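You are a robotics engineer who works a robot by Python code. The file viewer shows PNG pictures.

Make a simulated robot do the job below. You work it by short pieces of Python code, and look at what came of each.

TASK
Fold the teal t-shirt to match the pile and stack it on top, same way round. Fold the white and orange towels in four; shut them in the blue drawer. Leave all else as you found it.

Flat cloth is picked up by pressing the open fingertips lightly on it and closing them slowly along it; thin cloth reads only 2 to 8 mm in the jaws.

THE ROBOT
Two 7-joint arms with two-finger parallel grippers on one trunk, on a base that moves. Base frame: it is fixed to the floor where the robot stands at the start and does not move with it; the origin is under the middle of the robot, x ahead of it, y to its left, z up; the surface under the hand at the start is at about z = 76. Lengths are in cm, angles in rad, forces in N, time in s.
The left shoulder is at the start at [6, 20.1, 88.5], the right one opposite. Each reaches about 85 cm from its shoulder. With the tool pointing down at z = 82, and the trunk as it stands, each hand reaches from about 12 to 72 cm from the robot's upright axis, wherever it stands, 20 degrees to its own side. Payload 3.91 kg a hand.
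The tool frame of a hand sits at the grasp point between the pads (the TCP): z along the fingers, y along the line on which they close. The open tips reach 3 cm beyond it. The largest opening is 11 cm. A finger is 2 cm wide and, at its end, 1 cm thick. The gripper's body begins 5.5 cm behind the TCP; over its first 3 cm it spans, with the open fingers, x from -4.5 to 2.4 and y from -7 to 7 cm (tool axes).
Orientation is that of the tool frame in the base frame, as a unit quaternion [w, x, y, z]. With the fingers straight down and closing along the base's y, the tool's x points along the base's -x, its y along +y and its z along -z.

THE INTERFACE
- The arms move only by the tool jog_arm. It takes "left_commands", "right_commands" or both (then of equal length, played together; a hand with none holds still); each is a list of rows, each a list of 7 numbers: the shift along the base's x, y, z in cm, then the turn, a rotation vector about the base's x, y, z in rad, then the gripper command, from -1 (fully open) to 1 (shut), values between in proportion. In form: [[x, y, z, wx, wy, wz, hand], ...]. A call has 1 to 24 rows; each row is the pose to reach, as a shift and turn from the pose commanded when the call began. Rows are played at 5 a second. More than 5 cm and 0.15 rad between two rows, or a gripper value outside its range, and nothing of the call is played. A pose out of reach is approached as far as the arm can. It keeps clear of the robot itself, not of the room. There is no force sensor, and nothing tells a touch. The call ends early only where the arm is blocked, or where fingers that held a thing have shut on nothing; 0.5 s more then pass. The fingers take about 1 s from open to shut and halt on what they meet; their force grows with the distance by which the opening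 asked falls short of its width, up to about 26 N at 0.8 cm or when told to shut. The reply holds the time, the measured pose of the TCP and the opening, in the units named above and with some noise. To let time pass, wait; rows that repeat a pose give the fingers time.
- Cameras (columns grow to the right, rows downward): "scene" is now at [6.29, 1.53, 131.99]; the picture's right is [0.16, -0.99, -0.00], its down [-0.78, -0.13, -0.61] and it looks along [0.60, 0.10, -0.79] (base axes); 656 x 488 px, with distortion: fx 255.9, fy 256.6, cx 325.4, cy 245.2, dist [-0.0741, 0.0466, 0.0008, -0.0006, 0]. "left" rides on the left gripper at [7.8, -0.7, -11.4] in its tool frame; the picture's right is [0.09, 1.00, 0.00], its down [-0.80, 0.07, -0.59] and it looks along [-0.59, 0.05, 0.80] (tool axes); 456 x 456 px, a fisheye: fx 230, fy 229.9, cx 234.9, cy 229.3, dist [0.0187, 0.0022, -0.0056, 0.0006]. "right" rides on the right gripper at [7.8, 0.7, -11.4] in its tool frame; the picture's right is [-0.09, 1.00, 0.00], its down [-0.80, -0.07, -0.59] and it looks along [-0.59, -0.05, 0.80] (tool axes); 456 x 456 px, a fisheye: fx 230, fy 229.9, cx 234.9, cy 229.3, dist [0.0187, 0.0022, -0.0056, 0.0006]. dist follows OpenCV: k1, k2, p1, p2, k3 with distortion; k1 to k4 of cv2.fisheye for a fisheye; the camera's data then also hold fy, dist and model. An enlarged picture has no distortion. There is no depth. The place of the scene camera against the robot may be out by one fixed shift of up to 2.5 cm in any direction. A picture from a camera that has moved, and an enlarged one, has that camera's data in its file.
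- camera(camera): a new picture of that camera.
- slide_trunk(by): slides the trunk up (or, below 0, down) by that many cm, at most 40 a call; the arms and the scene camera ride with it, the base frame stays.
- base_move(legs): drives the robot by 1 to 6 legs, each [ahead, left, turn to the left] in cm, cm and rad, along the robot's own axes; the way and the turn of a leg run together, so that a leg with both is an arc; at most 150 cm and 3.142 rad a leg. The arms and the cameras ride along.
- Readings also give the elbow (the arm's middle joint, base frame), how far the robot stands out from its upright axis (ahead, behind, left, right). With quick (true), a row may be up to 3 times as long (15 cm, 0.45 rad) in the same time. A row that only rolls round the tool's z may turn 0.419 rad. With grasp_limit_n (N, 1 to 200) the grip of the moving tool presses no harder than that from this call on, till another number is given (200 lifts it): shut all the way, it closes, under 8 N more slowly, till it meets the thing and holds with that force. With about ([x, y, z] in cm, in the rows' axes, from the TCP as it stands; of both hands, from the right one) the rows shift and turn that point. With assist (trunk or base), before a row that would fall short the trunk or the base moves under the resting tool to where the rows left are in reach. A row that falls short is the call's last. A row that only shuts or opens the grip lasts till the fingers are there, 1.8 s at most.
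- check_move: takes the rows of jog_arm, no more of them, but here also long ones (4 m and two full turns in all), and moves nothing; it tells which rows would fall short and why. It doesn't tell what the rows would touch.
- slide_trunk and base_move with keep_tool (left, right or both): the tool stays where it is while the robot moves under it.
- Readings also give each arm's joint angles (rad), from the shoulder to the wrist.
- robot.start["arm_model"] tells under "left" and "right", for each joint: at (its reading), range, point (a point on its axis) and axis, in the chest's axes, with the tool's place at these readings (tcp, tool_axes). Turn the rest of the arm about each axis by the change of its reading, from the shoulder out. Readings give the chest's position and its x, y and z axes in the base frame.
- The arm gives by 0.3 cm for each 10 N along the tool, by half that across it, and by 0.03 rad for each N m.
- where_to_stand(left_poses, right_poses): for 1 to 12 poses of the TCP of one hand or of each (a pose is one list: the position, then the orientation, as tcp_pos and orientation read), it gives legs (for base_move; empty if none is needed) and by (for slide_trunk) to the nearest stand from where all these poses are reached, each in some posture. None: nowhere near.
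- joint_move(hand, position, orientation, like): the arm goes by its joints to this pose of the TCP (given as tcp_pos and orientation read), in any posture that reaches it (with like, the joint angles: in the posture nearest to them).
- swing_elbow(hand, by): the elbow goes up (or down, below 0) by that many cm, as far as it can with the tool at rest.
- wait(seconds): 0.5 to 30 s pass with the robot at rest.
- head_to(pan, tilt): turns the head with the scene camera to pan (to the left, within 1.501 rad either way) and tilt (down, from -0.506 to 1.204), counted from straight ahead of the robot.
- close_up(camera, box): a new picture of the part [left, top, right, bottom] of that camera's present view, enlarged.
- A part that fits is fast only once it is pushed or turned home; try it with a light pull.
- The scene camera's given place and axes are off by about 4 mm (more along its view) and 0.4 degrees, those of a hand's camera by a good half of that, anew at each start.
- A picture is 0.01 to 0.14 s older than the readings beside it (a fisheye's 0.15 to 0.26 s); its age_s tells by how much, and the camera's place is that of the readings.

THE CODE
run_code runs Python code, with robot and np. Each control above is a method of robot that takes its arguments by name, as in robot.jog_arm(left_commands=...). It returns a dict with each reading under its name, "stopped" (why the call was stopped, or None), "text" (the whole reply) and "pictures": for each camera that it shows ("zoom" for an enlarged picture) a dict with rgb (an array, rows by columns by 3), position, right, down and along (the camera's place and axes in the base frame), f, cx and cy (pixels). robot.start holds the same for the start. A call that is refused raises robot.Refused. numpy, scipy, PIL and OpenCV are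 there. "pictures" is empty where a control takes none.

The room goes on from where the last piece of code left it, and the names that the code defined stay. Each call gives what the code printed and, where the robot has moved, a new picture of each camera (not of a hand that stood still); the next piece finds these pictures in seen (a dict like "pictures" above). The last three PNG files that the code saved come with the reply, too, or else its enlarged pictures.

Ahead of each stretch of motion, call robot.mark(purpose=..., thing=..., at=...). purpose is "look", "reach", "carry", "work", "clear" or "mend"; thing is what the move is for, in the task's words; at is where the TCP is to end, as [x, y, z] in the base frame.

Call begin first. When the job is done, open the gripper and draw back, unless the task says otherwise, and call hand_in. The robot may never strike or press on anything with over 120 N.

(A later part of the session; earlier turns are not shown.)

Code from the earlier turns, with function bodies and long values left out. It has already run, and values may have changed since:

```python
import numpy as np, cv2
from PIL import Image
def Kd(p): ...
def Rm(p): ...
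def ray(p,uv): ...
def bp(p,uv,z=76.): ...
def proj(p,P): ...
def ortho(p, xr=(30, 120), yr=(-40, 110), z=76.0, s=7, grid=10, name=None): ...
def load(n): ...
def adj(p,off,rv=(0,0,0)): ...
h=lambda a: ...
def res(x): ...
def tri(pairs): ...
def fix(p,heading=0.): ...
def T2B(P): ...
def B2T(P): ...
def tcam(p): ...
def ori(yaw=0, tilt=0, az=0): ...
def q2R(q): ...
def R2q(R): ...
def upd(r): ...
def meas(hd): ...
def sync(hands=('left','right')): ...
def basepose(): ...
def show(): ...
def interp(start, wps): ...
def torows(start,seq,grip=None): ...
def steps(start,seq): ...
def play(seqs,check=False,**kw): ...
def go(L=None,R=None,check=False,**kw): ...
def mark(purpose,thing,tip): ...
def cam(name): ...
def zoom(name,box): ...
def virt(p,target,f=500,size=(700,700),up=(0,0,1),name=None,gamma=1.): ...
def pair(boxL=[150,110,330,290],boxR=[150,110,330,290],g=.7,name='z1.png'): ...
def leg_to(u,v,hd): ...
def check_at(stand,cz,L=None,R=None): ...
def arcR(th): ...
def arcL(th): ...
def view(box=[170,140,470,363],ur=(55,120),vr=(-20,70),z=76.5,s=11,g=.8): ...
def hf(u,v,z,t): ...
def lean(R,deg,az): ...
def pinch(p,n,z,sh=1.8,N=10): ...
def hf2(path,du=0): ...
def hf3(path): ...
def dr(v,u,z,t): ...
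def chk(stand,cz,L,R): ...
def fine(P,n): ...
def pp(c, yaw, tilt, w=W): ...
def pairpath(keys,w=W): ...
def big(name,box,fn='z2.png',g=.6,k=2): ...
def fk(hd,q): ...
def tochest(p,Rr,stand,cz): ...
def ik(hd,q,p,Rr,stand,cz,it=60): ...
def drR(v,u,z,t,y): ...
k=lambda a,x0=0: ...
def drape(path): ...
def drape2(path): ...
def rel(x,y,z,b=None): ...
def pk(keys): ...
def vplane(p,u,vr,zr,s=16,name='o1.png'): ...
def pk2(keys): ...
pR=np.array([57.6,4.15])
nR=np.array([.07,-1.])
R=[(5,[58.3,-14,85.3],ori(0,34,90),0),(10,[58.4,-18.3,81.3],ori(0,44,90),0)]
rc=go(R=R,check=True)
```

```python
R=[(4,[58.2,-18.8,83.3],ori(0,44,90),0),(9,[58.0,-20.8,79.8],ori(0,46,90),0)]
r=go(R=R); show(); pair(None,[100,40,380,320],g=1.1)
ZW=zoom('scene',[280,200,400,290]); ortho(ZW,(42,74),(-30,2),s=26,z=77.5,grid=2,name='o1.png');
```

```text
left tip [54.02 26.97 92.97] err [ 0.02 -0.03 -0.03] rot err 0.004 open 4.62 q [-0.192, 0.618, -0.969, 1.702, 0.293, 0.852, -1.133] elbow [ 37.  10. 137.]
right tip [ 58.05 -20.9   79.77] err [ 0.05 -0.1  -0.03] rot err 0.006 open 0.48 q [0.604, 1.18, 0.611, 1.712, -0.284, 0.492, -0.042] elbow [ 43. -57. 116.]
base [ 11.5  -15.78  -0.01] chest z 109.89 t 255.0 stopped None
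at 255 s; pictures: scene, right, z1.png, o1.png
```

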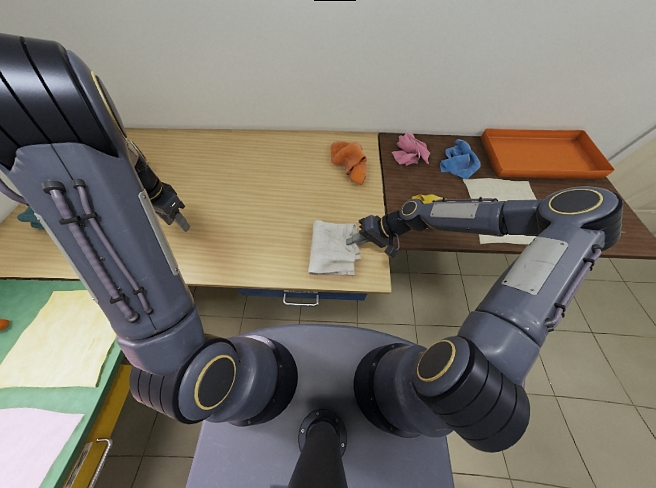

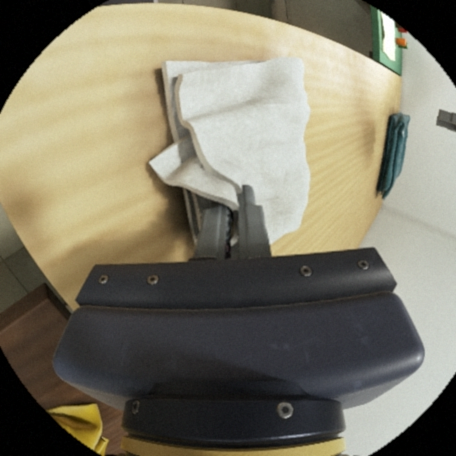

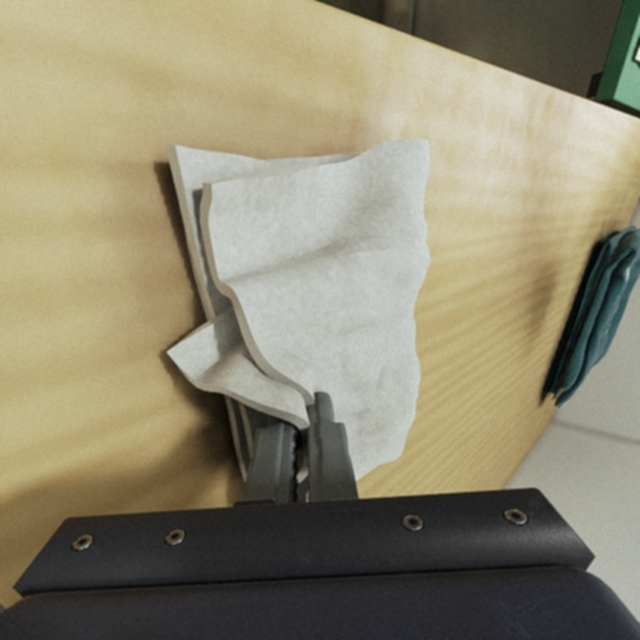

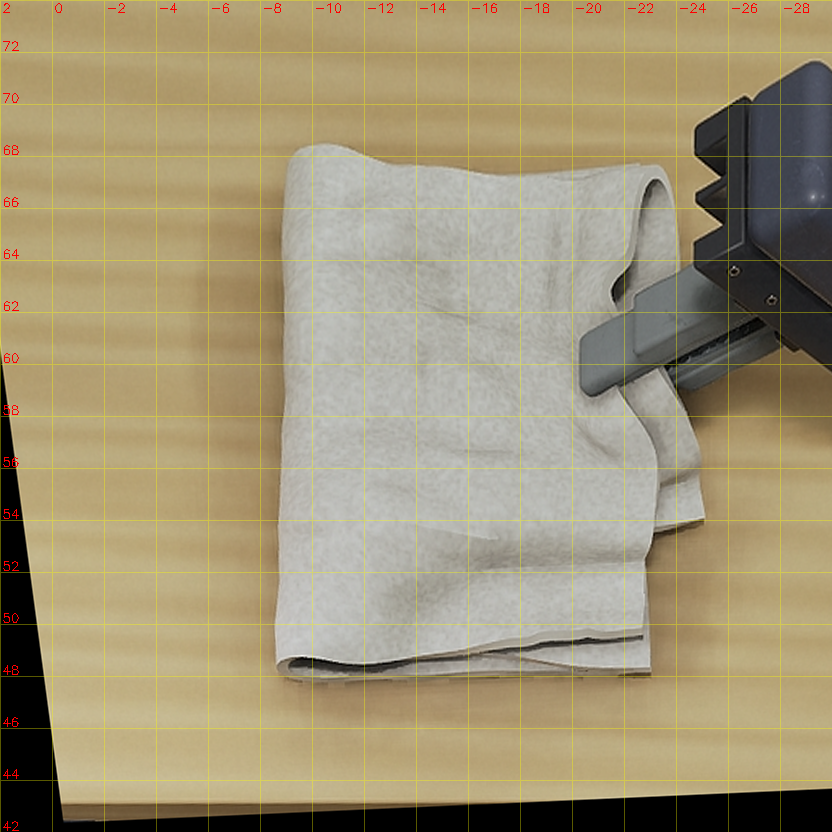

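```python
mark('clear','white towel',[56,-27,88])
R=[(1,[58,-20.9,79.6],None,1.8),(2,[58,-21,79.6],None,3.4),(4,[57.9,-21.2,79.6],None,3.4),(9,[56.5,-25.5,80.8],ori(0,40,90),3.6),(15,[55,-28,89],ori(0,15,90),4.6)]
r=go(R=R); show(); pair(None,[140,40,420,320],g=1.1)
ZW=big('scene',[280,200,400,290],'z2.png',g=1); ortho(ZW,(42,74),(-30,2),s=26,z=77.5,grid=2,name='o1.png');
```

```text
left tip [54.03 26.99 92.96] err [ 0.03 -0.01 -0.04] rot err 0.004 open 4.62 q [-0.19, 0.62, -0.969, 1.702, 0.293, 0.852, -1.133] elbow [ 37.  10. 137.]
right tip [ 55.05 -28.04  88.95] err [ 0.05 -0.04 -0.05] rot err 0.006 open 4.44 q [0.15, 0.656, 0.274, 1.922, -0.443, 0.632, 0.433] elbow [ 38. -48. 134.]
base [ 11.5  -15.78  -0.01] chest z 109.91 t 259.1 stopped None
at 259 s; pictures: scene, right, z1.png, z2.png, o1.png
```

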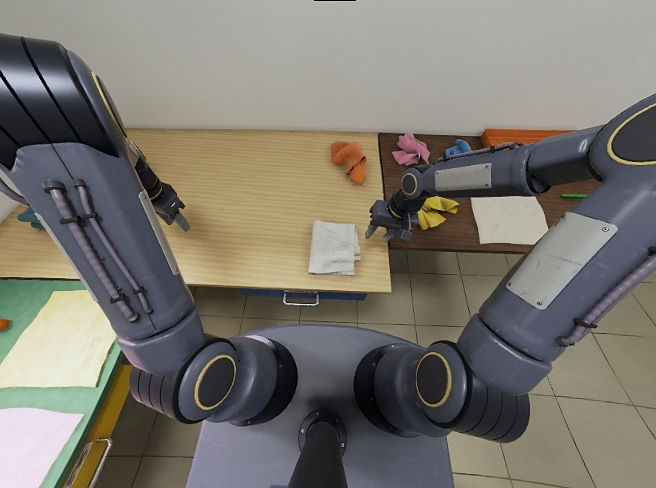

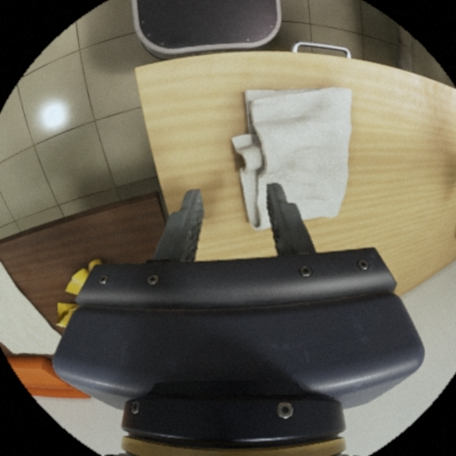

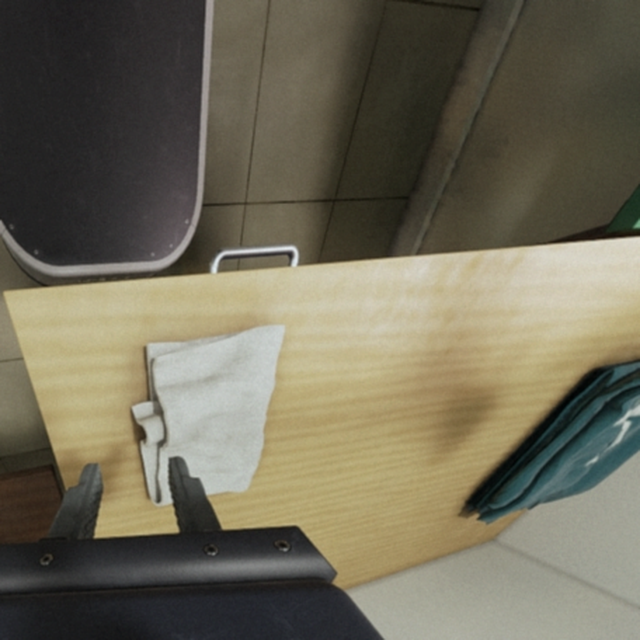

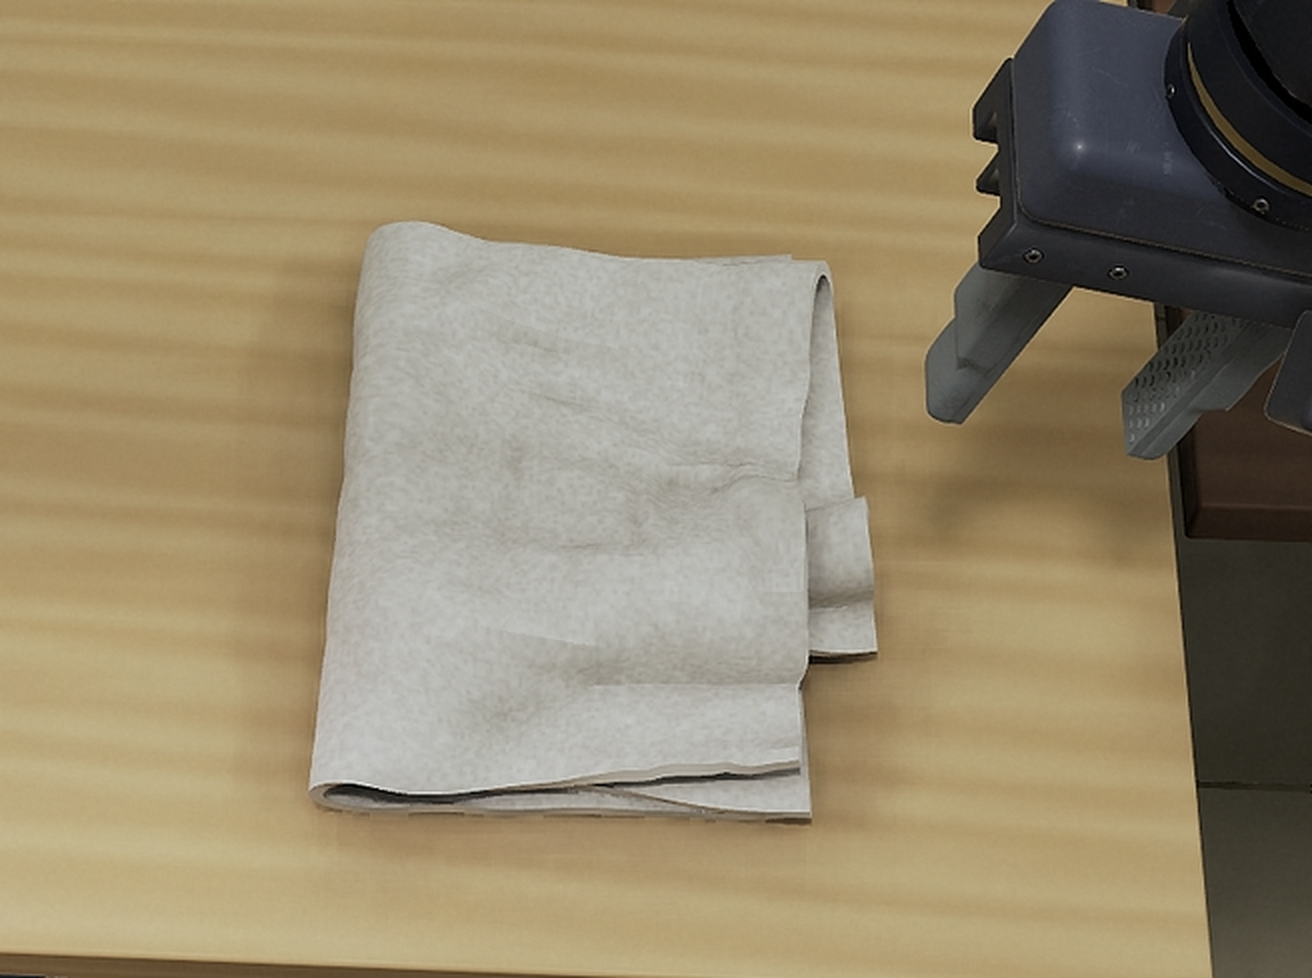

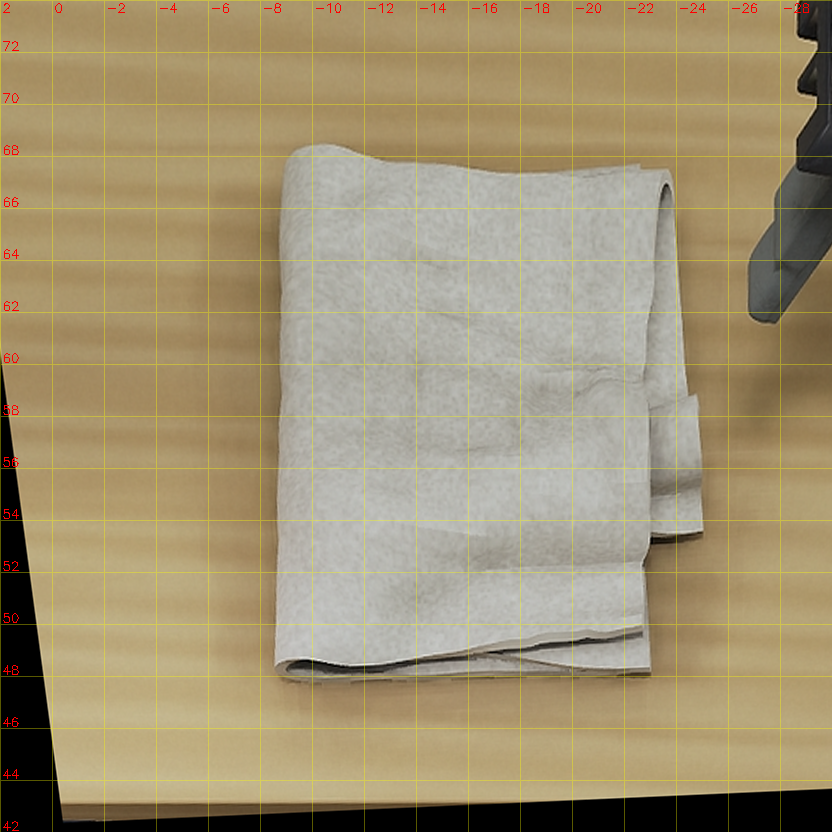

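```python
mark('reach','orange towel',[93,-21,77])
r=robot.base_move(legs=[leg_to(38,-7,0)]); upd(r); sync(); show()
ZO=big('scene',[320,160,440,260],'z2.png',g=.7); CR=cam('right'); big('right',[150,100,350,300],'z1.png',g=.7);
```

```text
left tip [80.83 36.34 92.94] err [0. 0. 0.] rot err 0.000 open 4.62 q [-0.19, 0.62, -0.969, 1.702, 0.293, 0.853, -1.133] elbow [ 64.  20. 137.]
right tip [ 82.24 -18.63  88.97] err [0. 0. 0.] rot err 0.000 open 4.44 q [0.148, 0.656, 0.276, 1.922, -0.443, 0.632, 0.433] elbow [ 65. -39. 134.]
base [38.99 -6.54  0.  ] chest z 109.91 t 261.4 stopped None
at 261 s; pictures: scene, right, left, z2.png, z1.png
```

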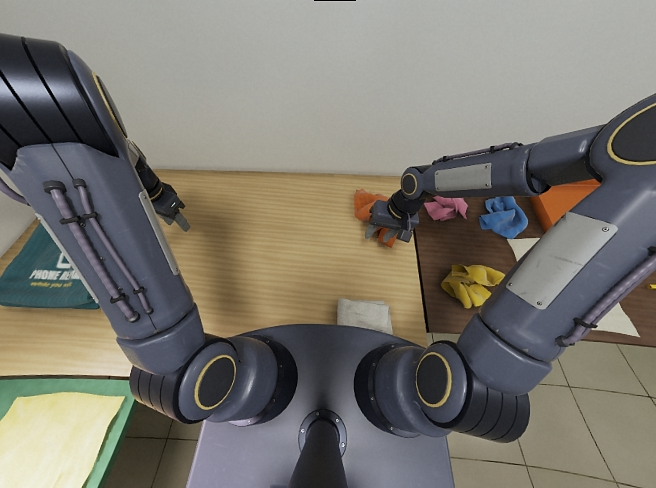

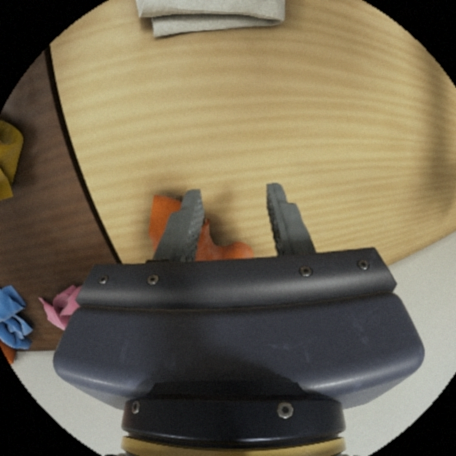

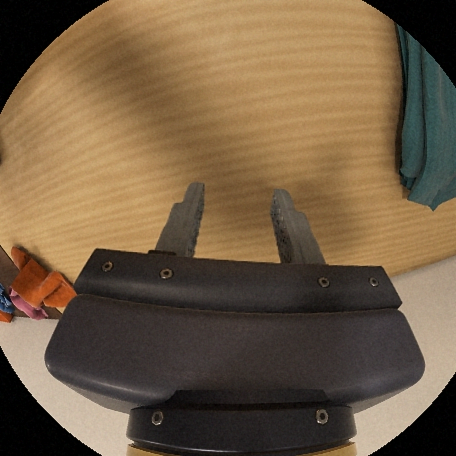

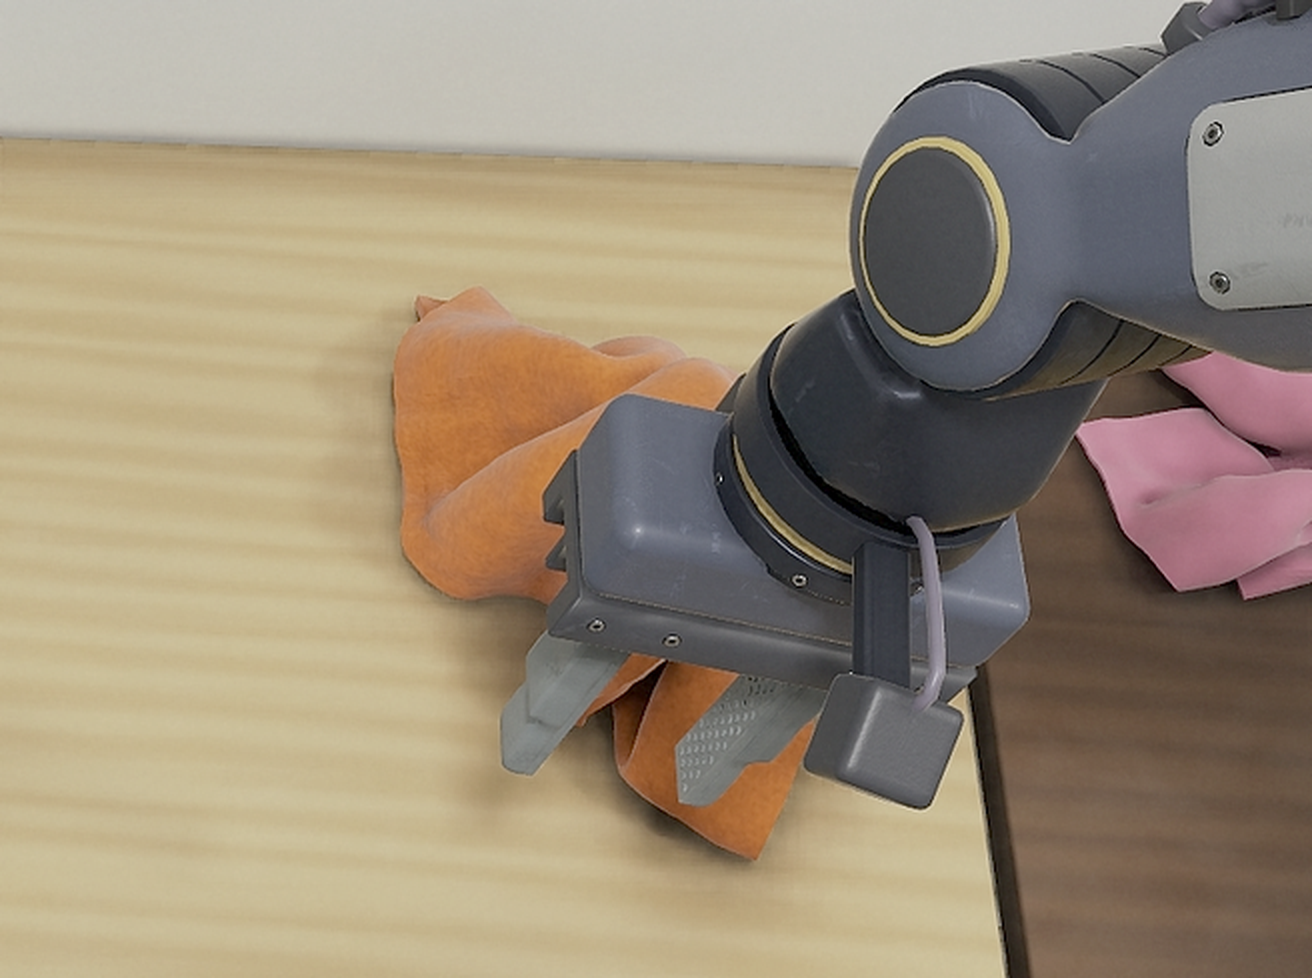

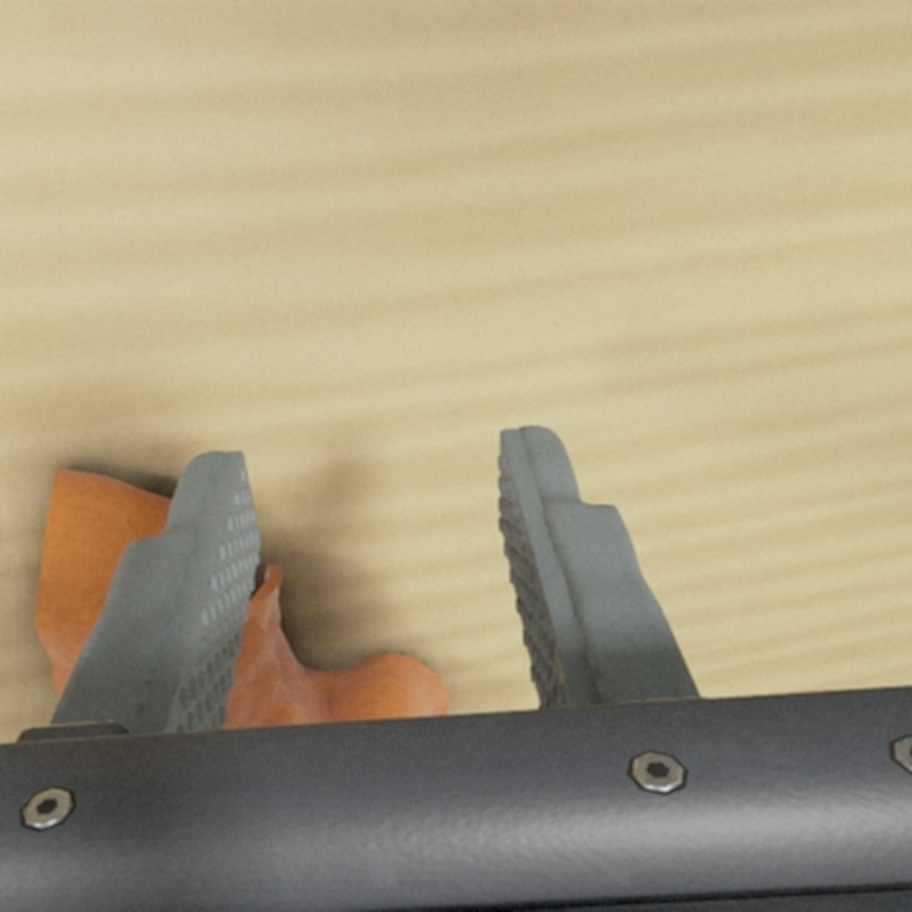

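```python
r=go(R=[(8,[95,-20.5,86.5],ori(0),4.4)]); show()
CR=cam('right'); ZR=big('right',[150,90,320,260],'z1.png',g=.7); ortho(ZR,(82,106),(-32,-10),s=34,z=77.5,grid=2,name='o1.png')
ZL=big('left',[0,230,100,330],'z2.png',g=.7)
```

```text
left tip [80.82 36.36 92.95] err [-0.01  0.01  0.01] rot err 0.000 open 4.62 q [-0.192, 0.618, -0.969, 1.703, 0.293, 0.852, -1.134] elbow [ 64.  20. 137.]
right tip [ 95.03 -20.54  86.48] err [ 0.03 -0.04 -0.02] rot err 0.003 open 4.44 q [-0.044, 0.958, 0.115, 1.372, -0.559, 0.934, 0.48] elbow [ 72. -32. 129.]
base [38.99 -6.54  0.  ] chest z 109.91 t 263.5 stopped None
at 263 s; pictures: scene, right, z1.png, o1.png, z2.png
```

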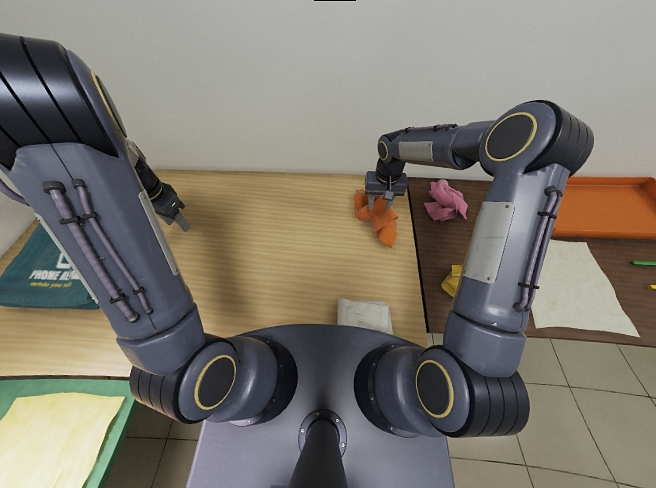

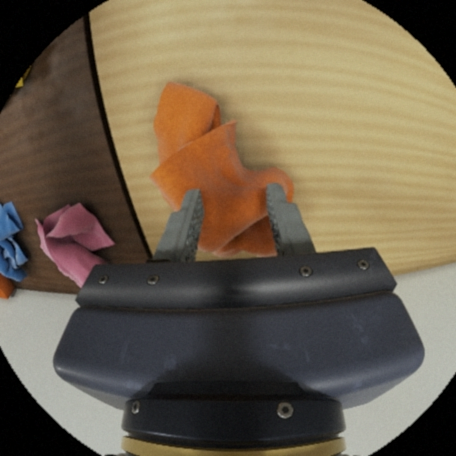

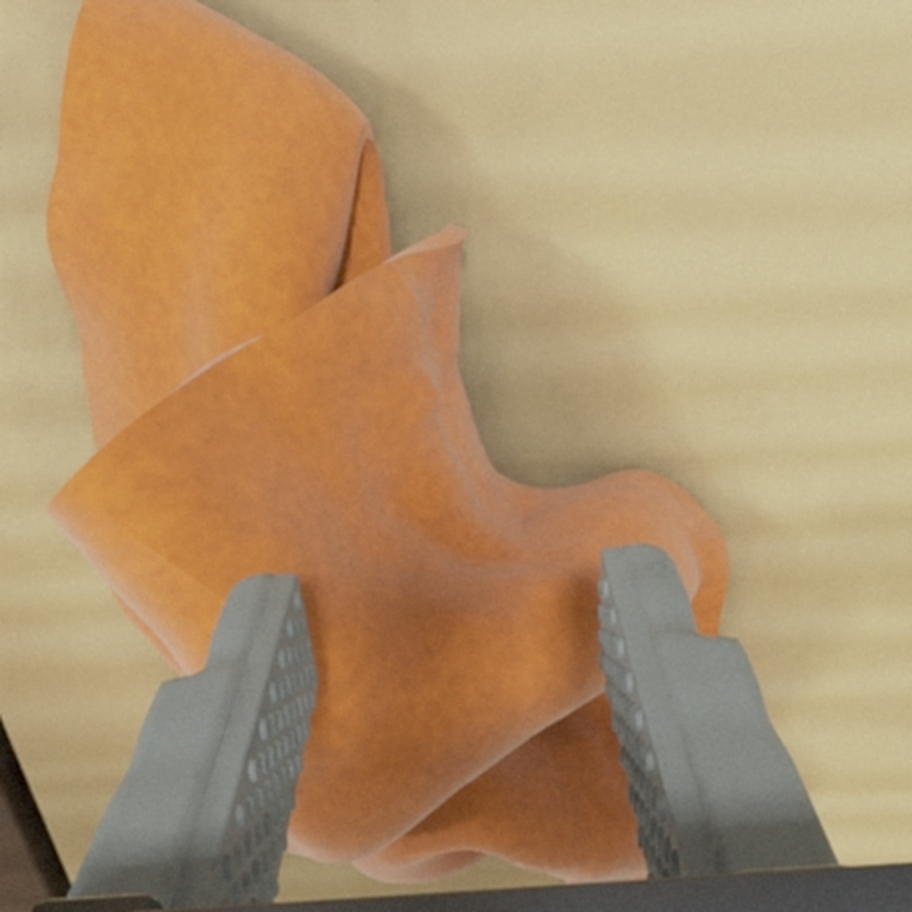

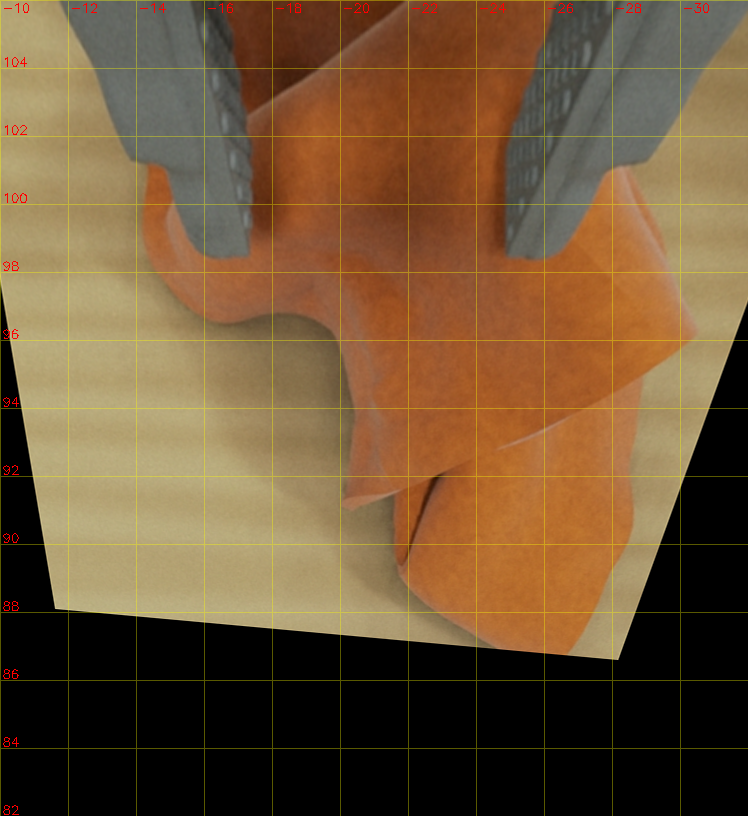

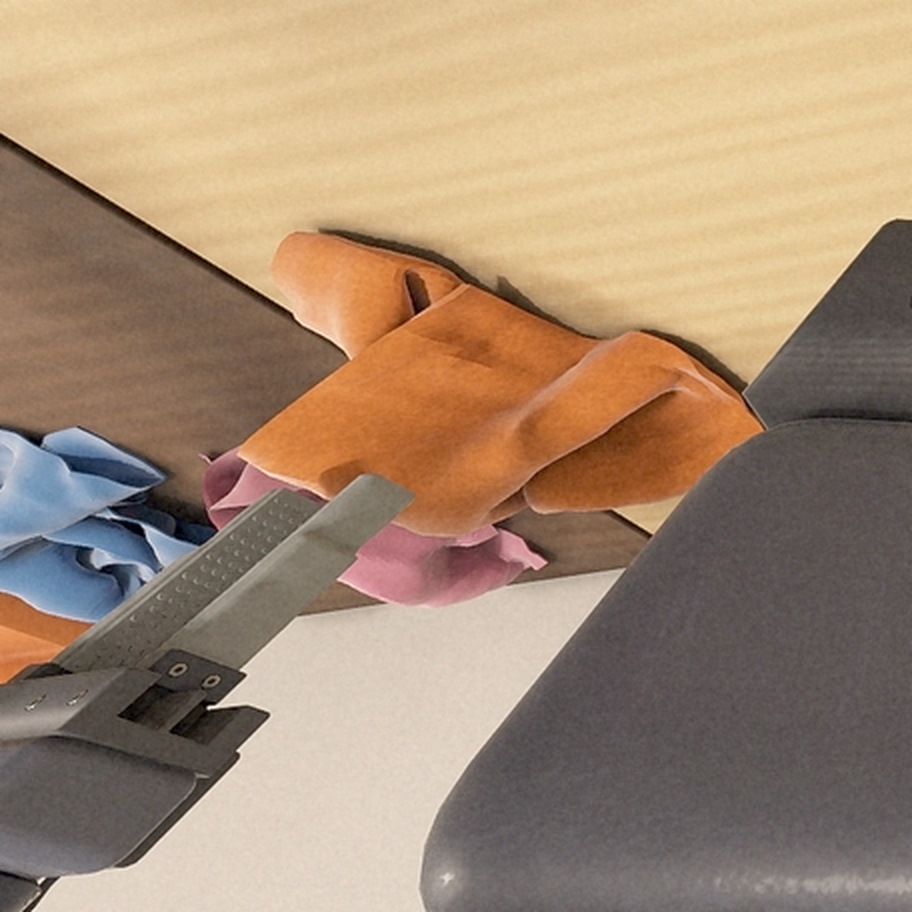

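```python
show()
```

```text
left tip [80.82 36.36 92.95] err [-0.01  0.01  0.01] rot err 0.000 open 4.62 q [-0.192, 0.618, -0.969, 1.703, 0.293, 0.852, -1.134] elbow [ 64.  20. 137.]
right tip [ 95.03 -20.54  86.48] err [ 0.03 -0.04 -0.02] rot err 0.003 open 4.44 q [-0.044, 0.958, 0.115, 1.372, -0.559, 0.934, 0.48] elbow [ 72. -32. 129.]
base [38.99 -6.54  0.  ] chest z 109.91 t 263.5 stopped None
at 263 s; pictures: none, as the robot has not moved
```

```python
S=cam('scene'); Rr_=cam('right')
Image.fromarray(S['rgb']).resize((1312,976),Image.LANCZOS).save('s.png')
Image.fromarray(Rr_['rgb']).resize((912,912),Image.LANCZOS).save('r.png')
ortho(Rr_,(75,120),(-38,5),z=77,s=20,grid=5,name='o.png')
print(Rr_['position'])
```

```text
[ 87.28 -19.88 100.85]
at 263 s; pictures: s.png, r.png, o.png
```

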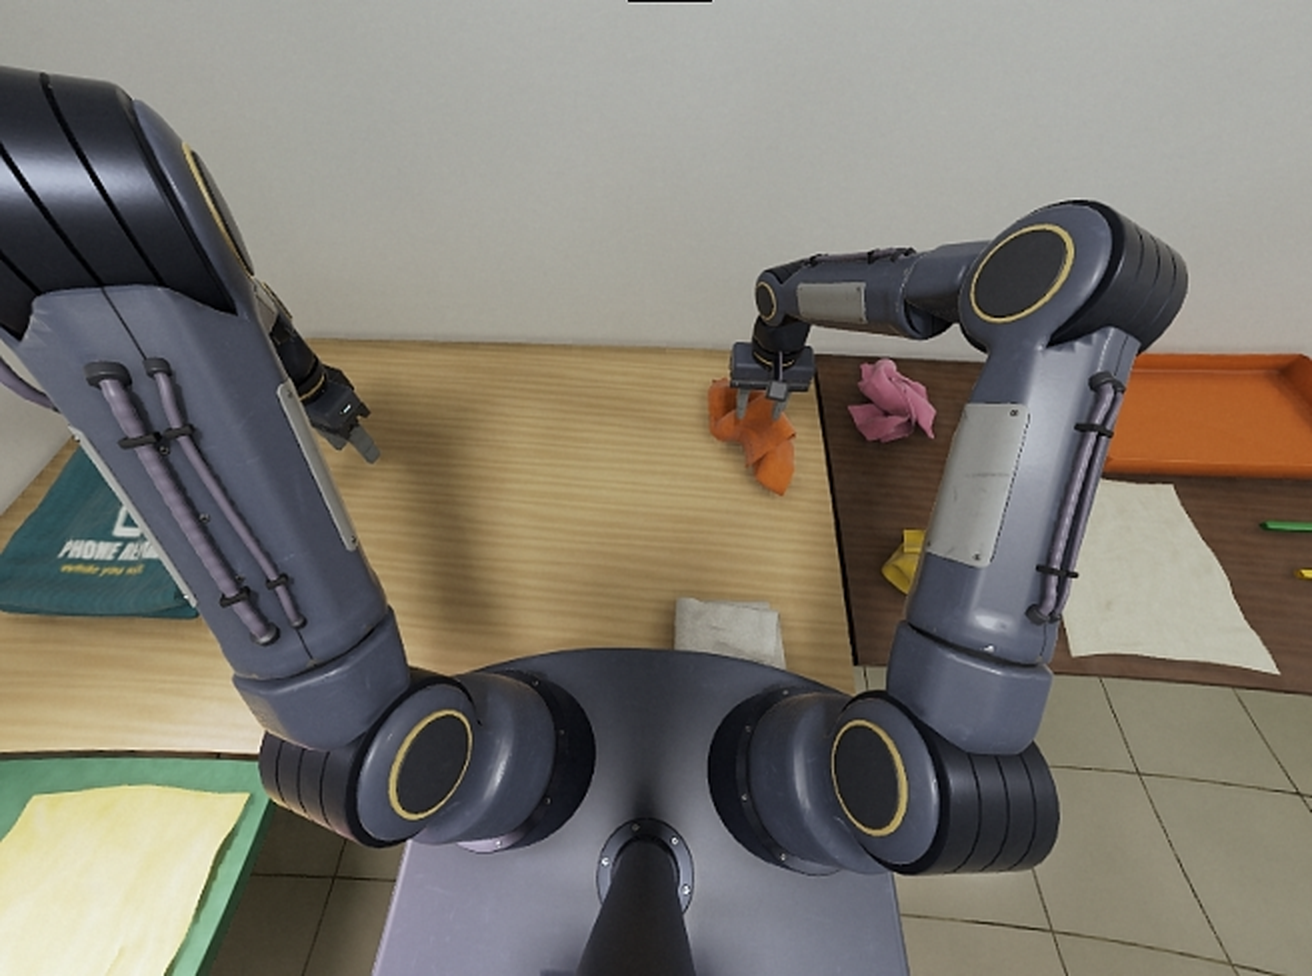

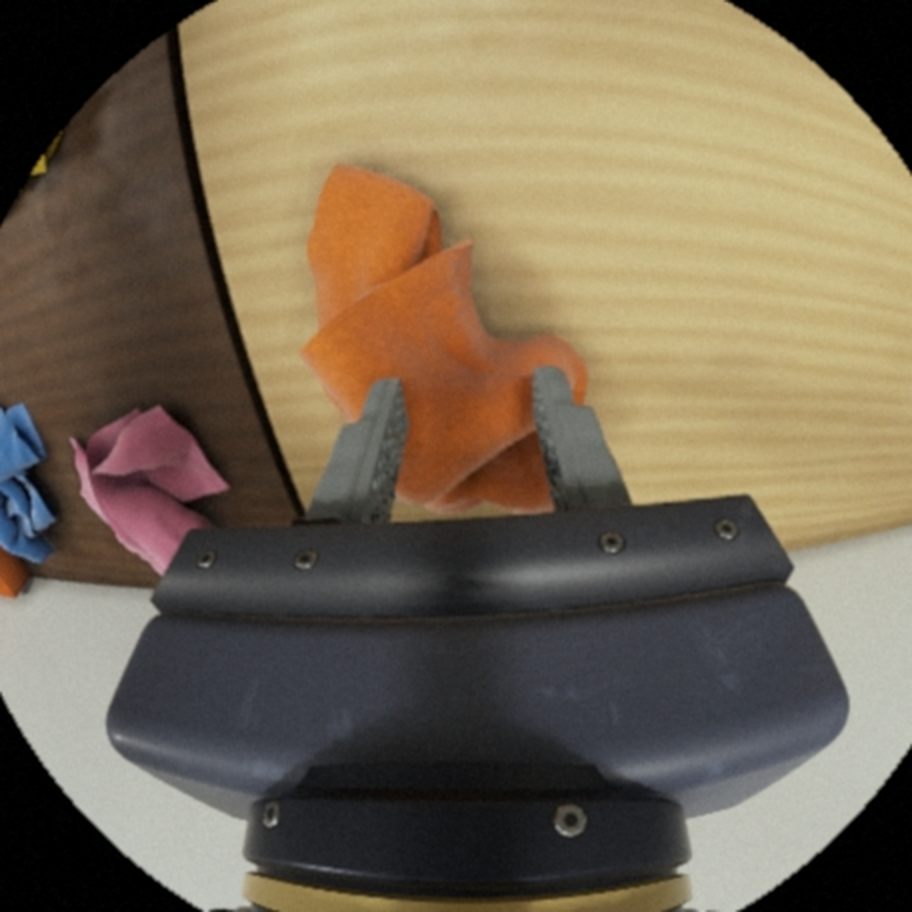

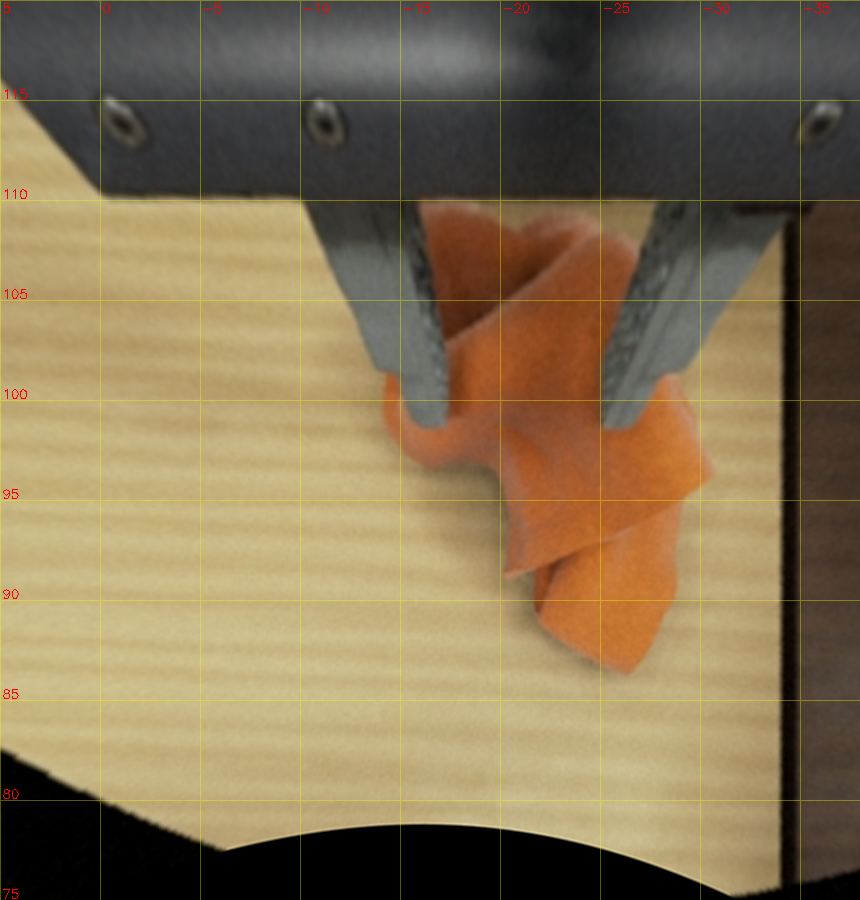

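```python
Z=big('right',[160,70,290,200],'z2.png',g=.8)
Z2=big('scene',[345,180,415,255],'z1.png',g=.8)
print(Z['rgb'].shape,Z2['rgb'].shape)
```

```text
(456, 456, 3) (489, 656, 3)
at 263 s; pictures: z2.png, z1.png
```

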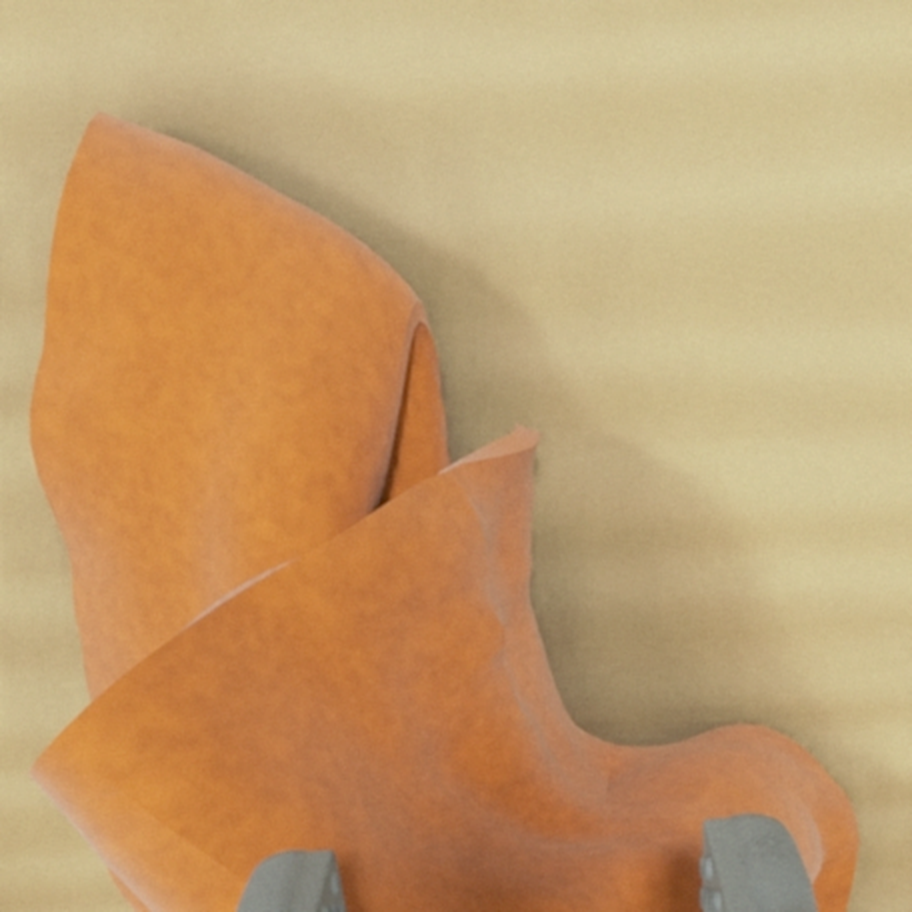

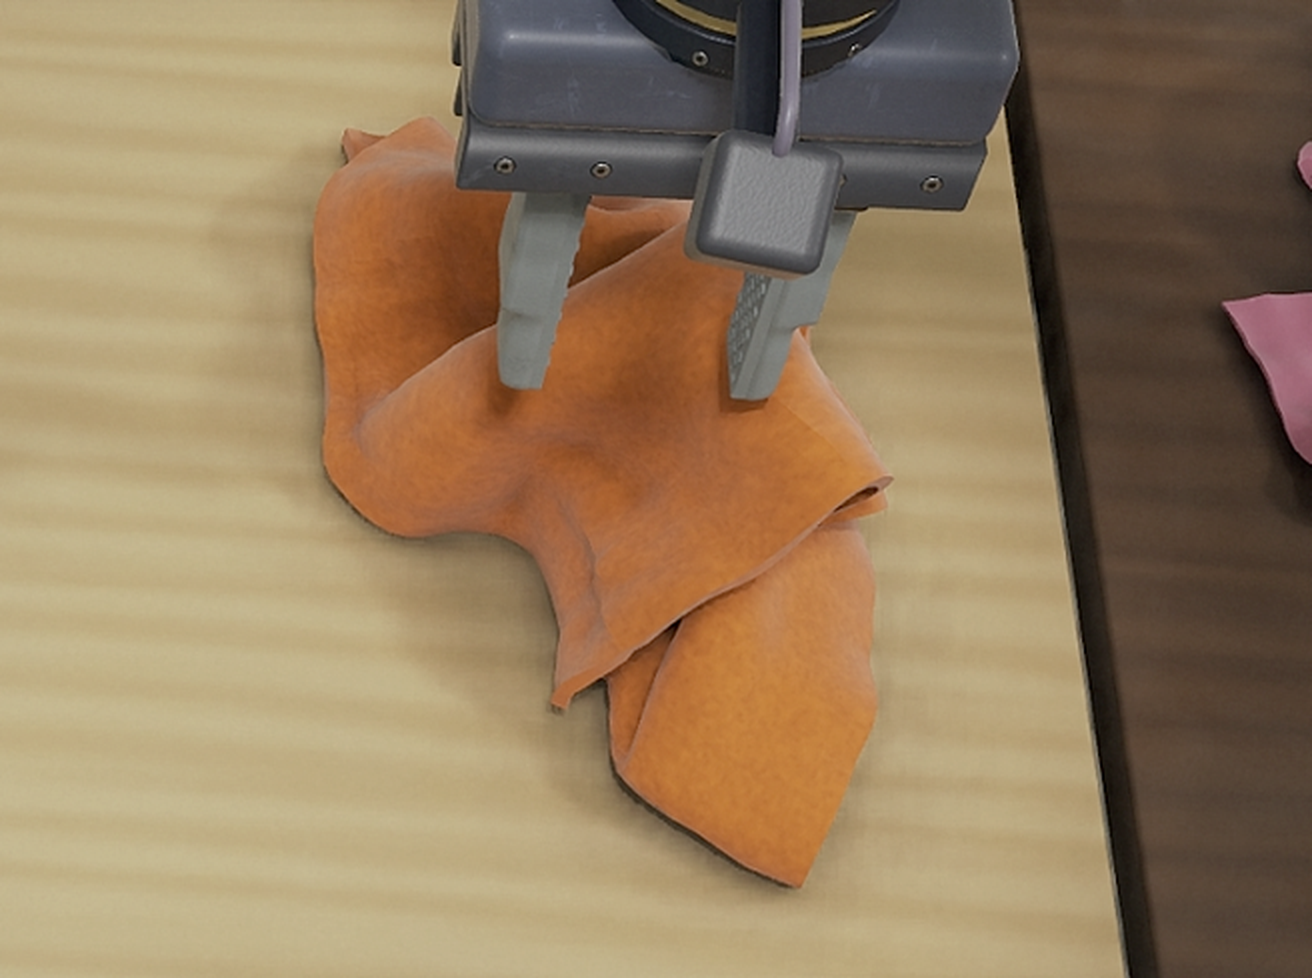

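```python
def hh(uv): return ((uv[0]-.5)/2,(uv[1]-.5)/2)
print('corner',tri([(Z,hh((535,432))),(Z2,hh((558,710)))]))
print('loop',tri([(Z,hh((35,768))),(Z2,hh((890,480)))]))
print('lobe tip',tri([(Z,hh((98,114))),(Z2,hh((801,887)))]))
print('lobe side',tri([(Z,hh((420,305))),(Z2,hh((622,772)))]))
def curve3(pa,ptsA,pb,polyB):
    polyB=np.array(polyB,float); dense=np.concatenate([np.linspace(a,b,40) for a,b in zip(polyB[:-1],polyB[1:])])
    for a in ptsA:
        best=min((tri([(pa,hh(a)),(pb,hh(q))]) for q in dense),key=lambda t:t[1][0]); print(a,best)
curve3(Z,[(480,450),(440,472),(380,508),(290,563),(200,617),(100,695)],Z2,[(558,710),(575,692),(610,672),(680,620),(750,578),(820,522),(890,480)])
print('lower edge')
curve3(Z,[(533,500),(531,600),(555,680),(580,728)],Z2,[(553,700),(560,640),(550,590),(535,555),(505,535)])
print('lobe lower edge',bp(Z,[hh((445,420)),hh((448,460))],76.5))
```

```text
corner (array([ 91.26, -20.11,  76.65]), [0.02, 0.02])
loop (array([ 93.51, -27.2 ,  84.44]), [0.05, 0.05])
lobe tip (array([ 86.28, -26.3 ,  76.54]), [0.11, 0.11])
lobe side (array([ 89.2 , -21.73,  76.99]), [0.07, 0.07])
(480, 450) (array([ 91.14, -20.98,  78.58]), [0.0, 0.0])
(440, 472) (array([ 91.23, -21.59,  79.52]), [0.0, 0.0])
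(380, 508) (array([ 91.42, -22.45,  80.72]), [0.01, 0.01])
(290, 563) (array([ 91.78, -23.71,  81.93]), [0.0, 0.0])
(200, 617) (array([ 92.  , -24.75,  83.45]), [0.01, 0.01])
(100, 695) (array([ 92.57, -26.02,  84.56]), [0.01, 0.01])
lower edge
(533, 500) (array([ 92.56, -20.23,  75.71]), [0.0, 0.0])
(531, 600) (array([ 94.4 , -20.44,  75.6 ]), [0.0, 0.0])
(555, 680) (array([ 95.89, -20.08,  75.96]), [0.0, 0.0])
(580, 728) (array([ 97.  , -19.65,  75.78]), [0.0, 0.0])
lobe lower edge [[ 90.97 -21.64  76.5 ]
 [ 91.6  -21.67  76.5 ]]
at 263 s; pictures: none, as the robot has not moved
```

```python
mark('reach','orange towel',(92.3,-19.2,76.3))
Rg=ori(0,4,-90)
go(R=[(3,[92.3,-19.2,82],Rg,4.4),(6,[92.3,-19.2,77.5],None,None),(8,[92.3,-19.2,76.35],None,None)])
show()
Z=big('right',[160,110,310,260],'z2.png',g=.8)
Z2=big('scene',[345,185,415,255],'z1.png',g=.8)
```

```text
left tip [80.78 36.39 92.94] err [-0.04  0.05  0.  ] rot err 0.000 open 4.62 q [-0.19, 0.62, -0.967, 1.702, 0.295, 0.85, -1.134] elbow [ 64.  20. 137.]
right tip [ 92.29 -19.15  76.61] err [-0.01  0.05  0.26] rot err 0.006 open 4.44 q [-0.103, 1.145, 0.01, 1.429, -0.674, 0.73, 0.658] elbow [ 75. -29. 124.]
base [38.99 -6.53  0.  ] chest z 109.96 t 265.6 stopped None
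at 266 s; pictures: scene, right, z2.png, z1.png
```

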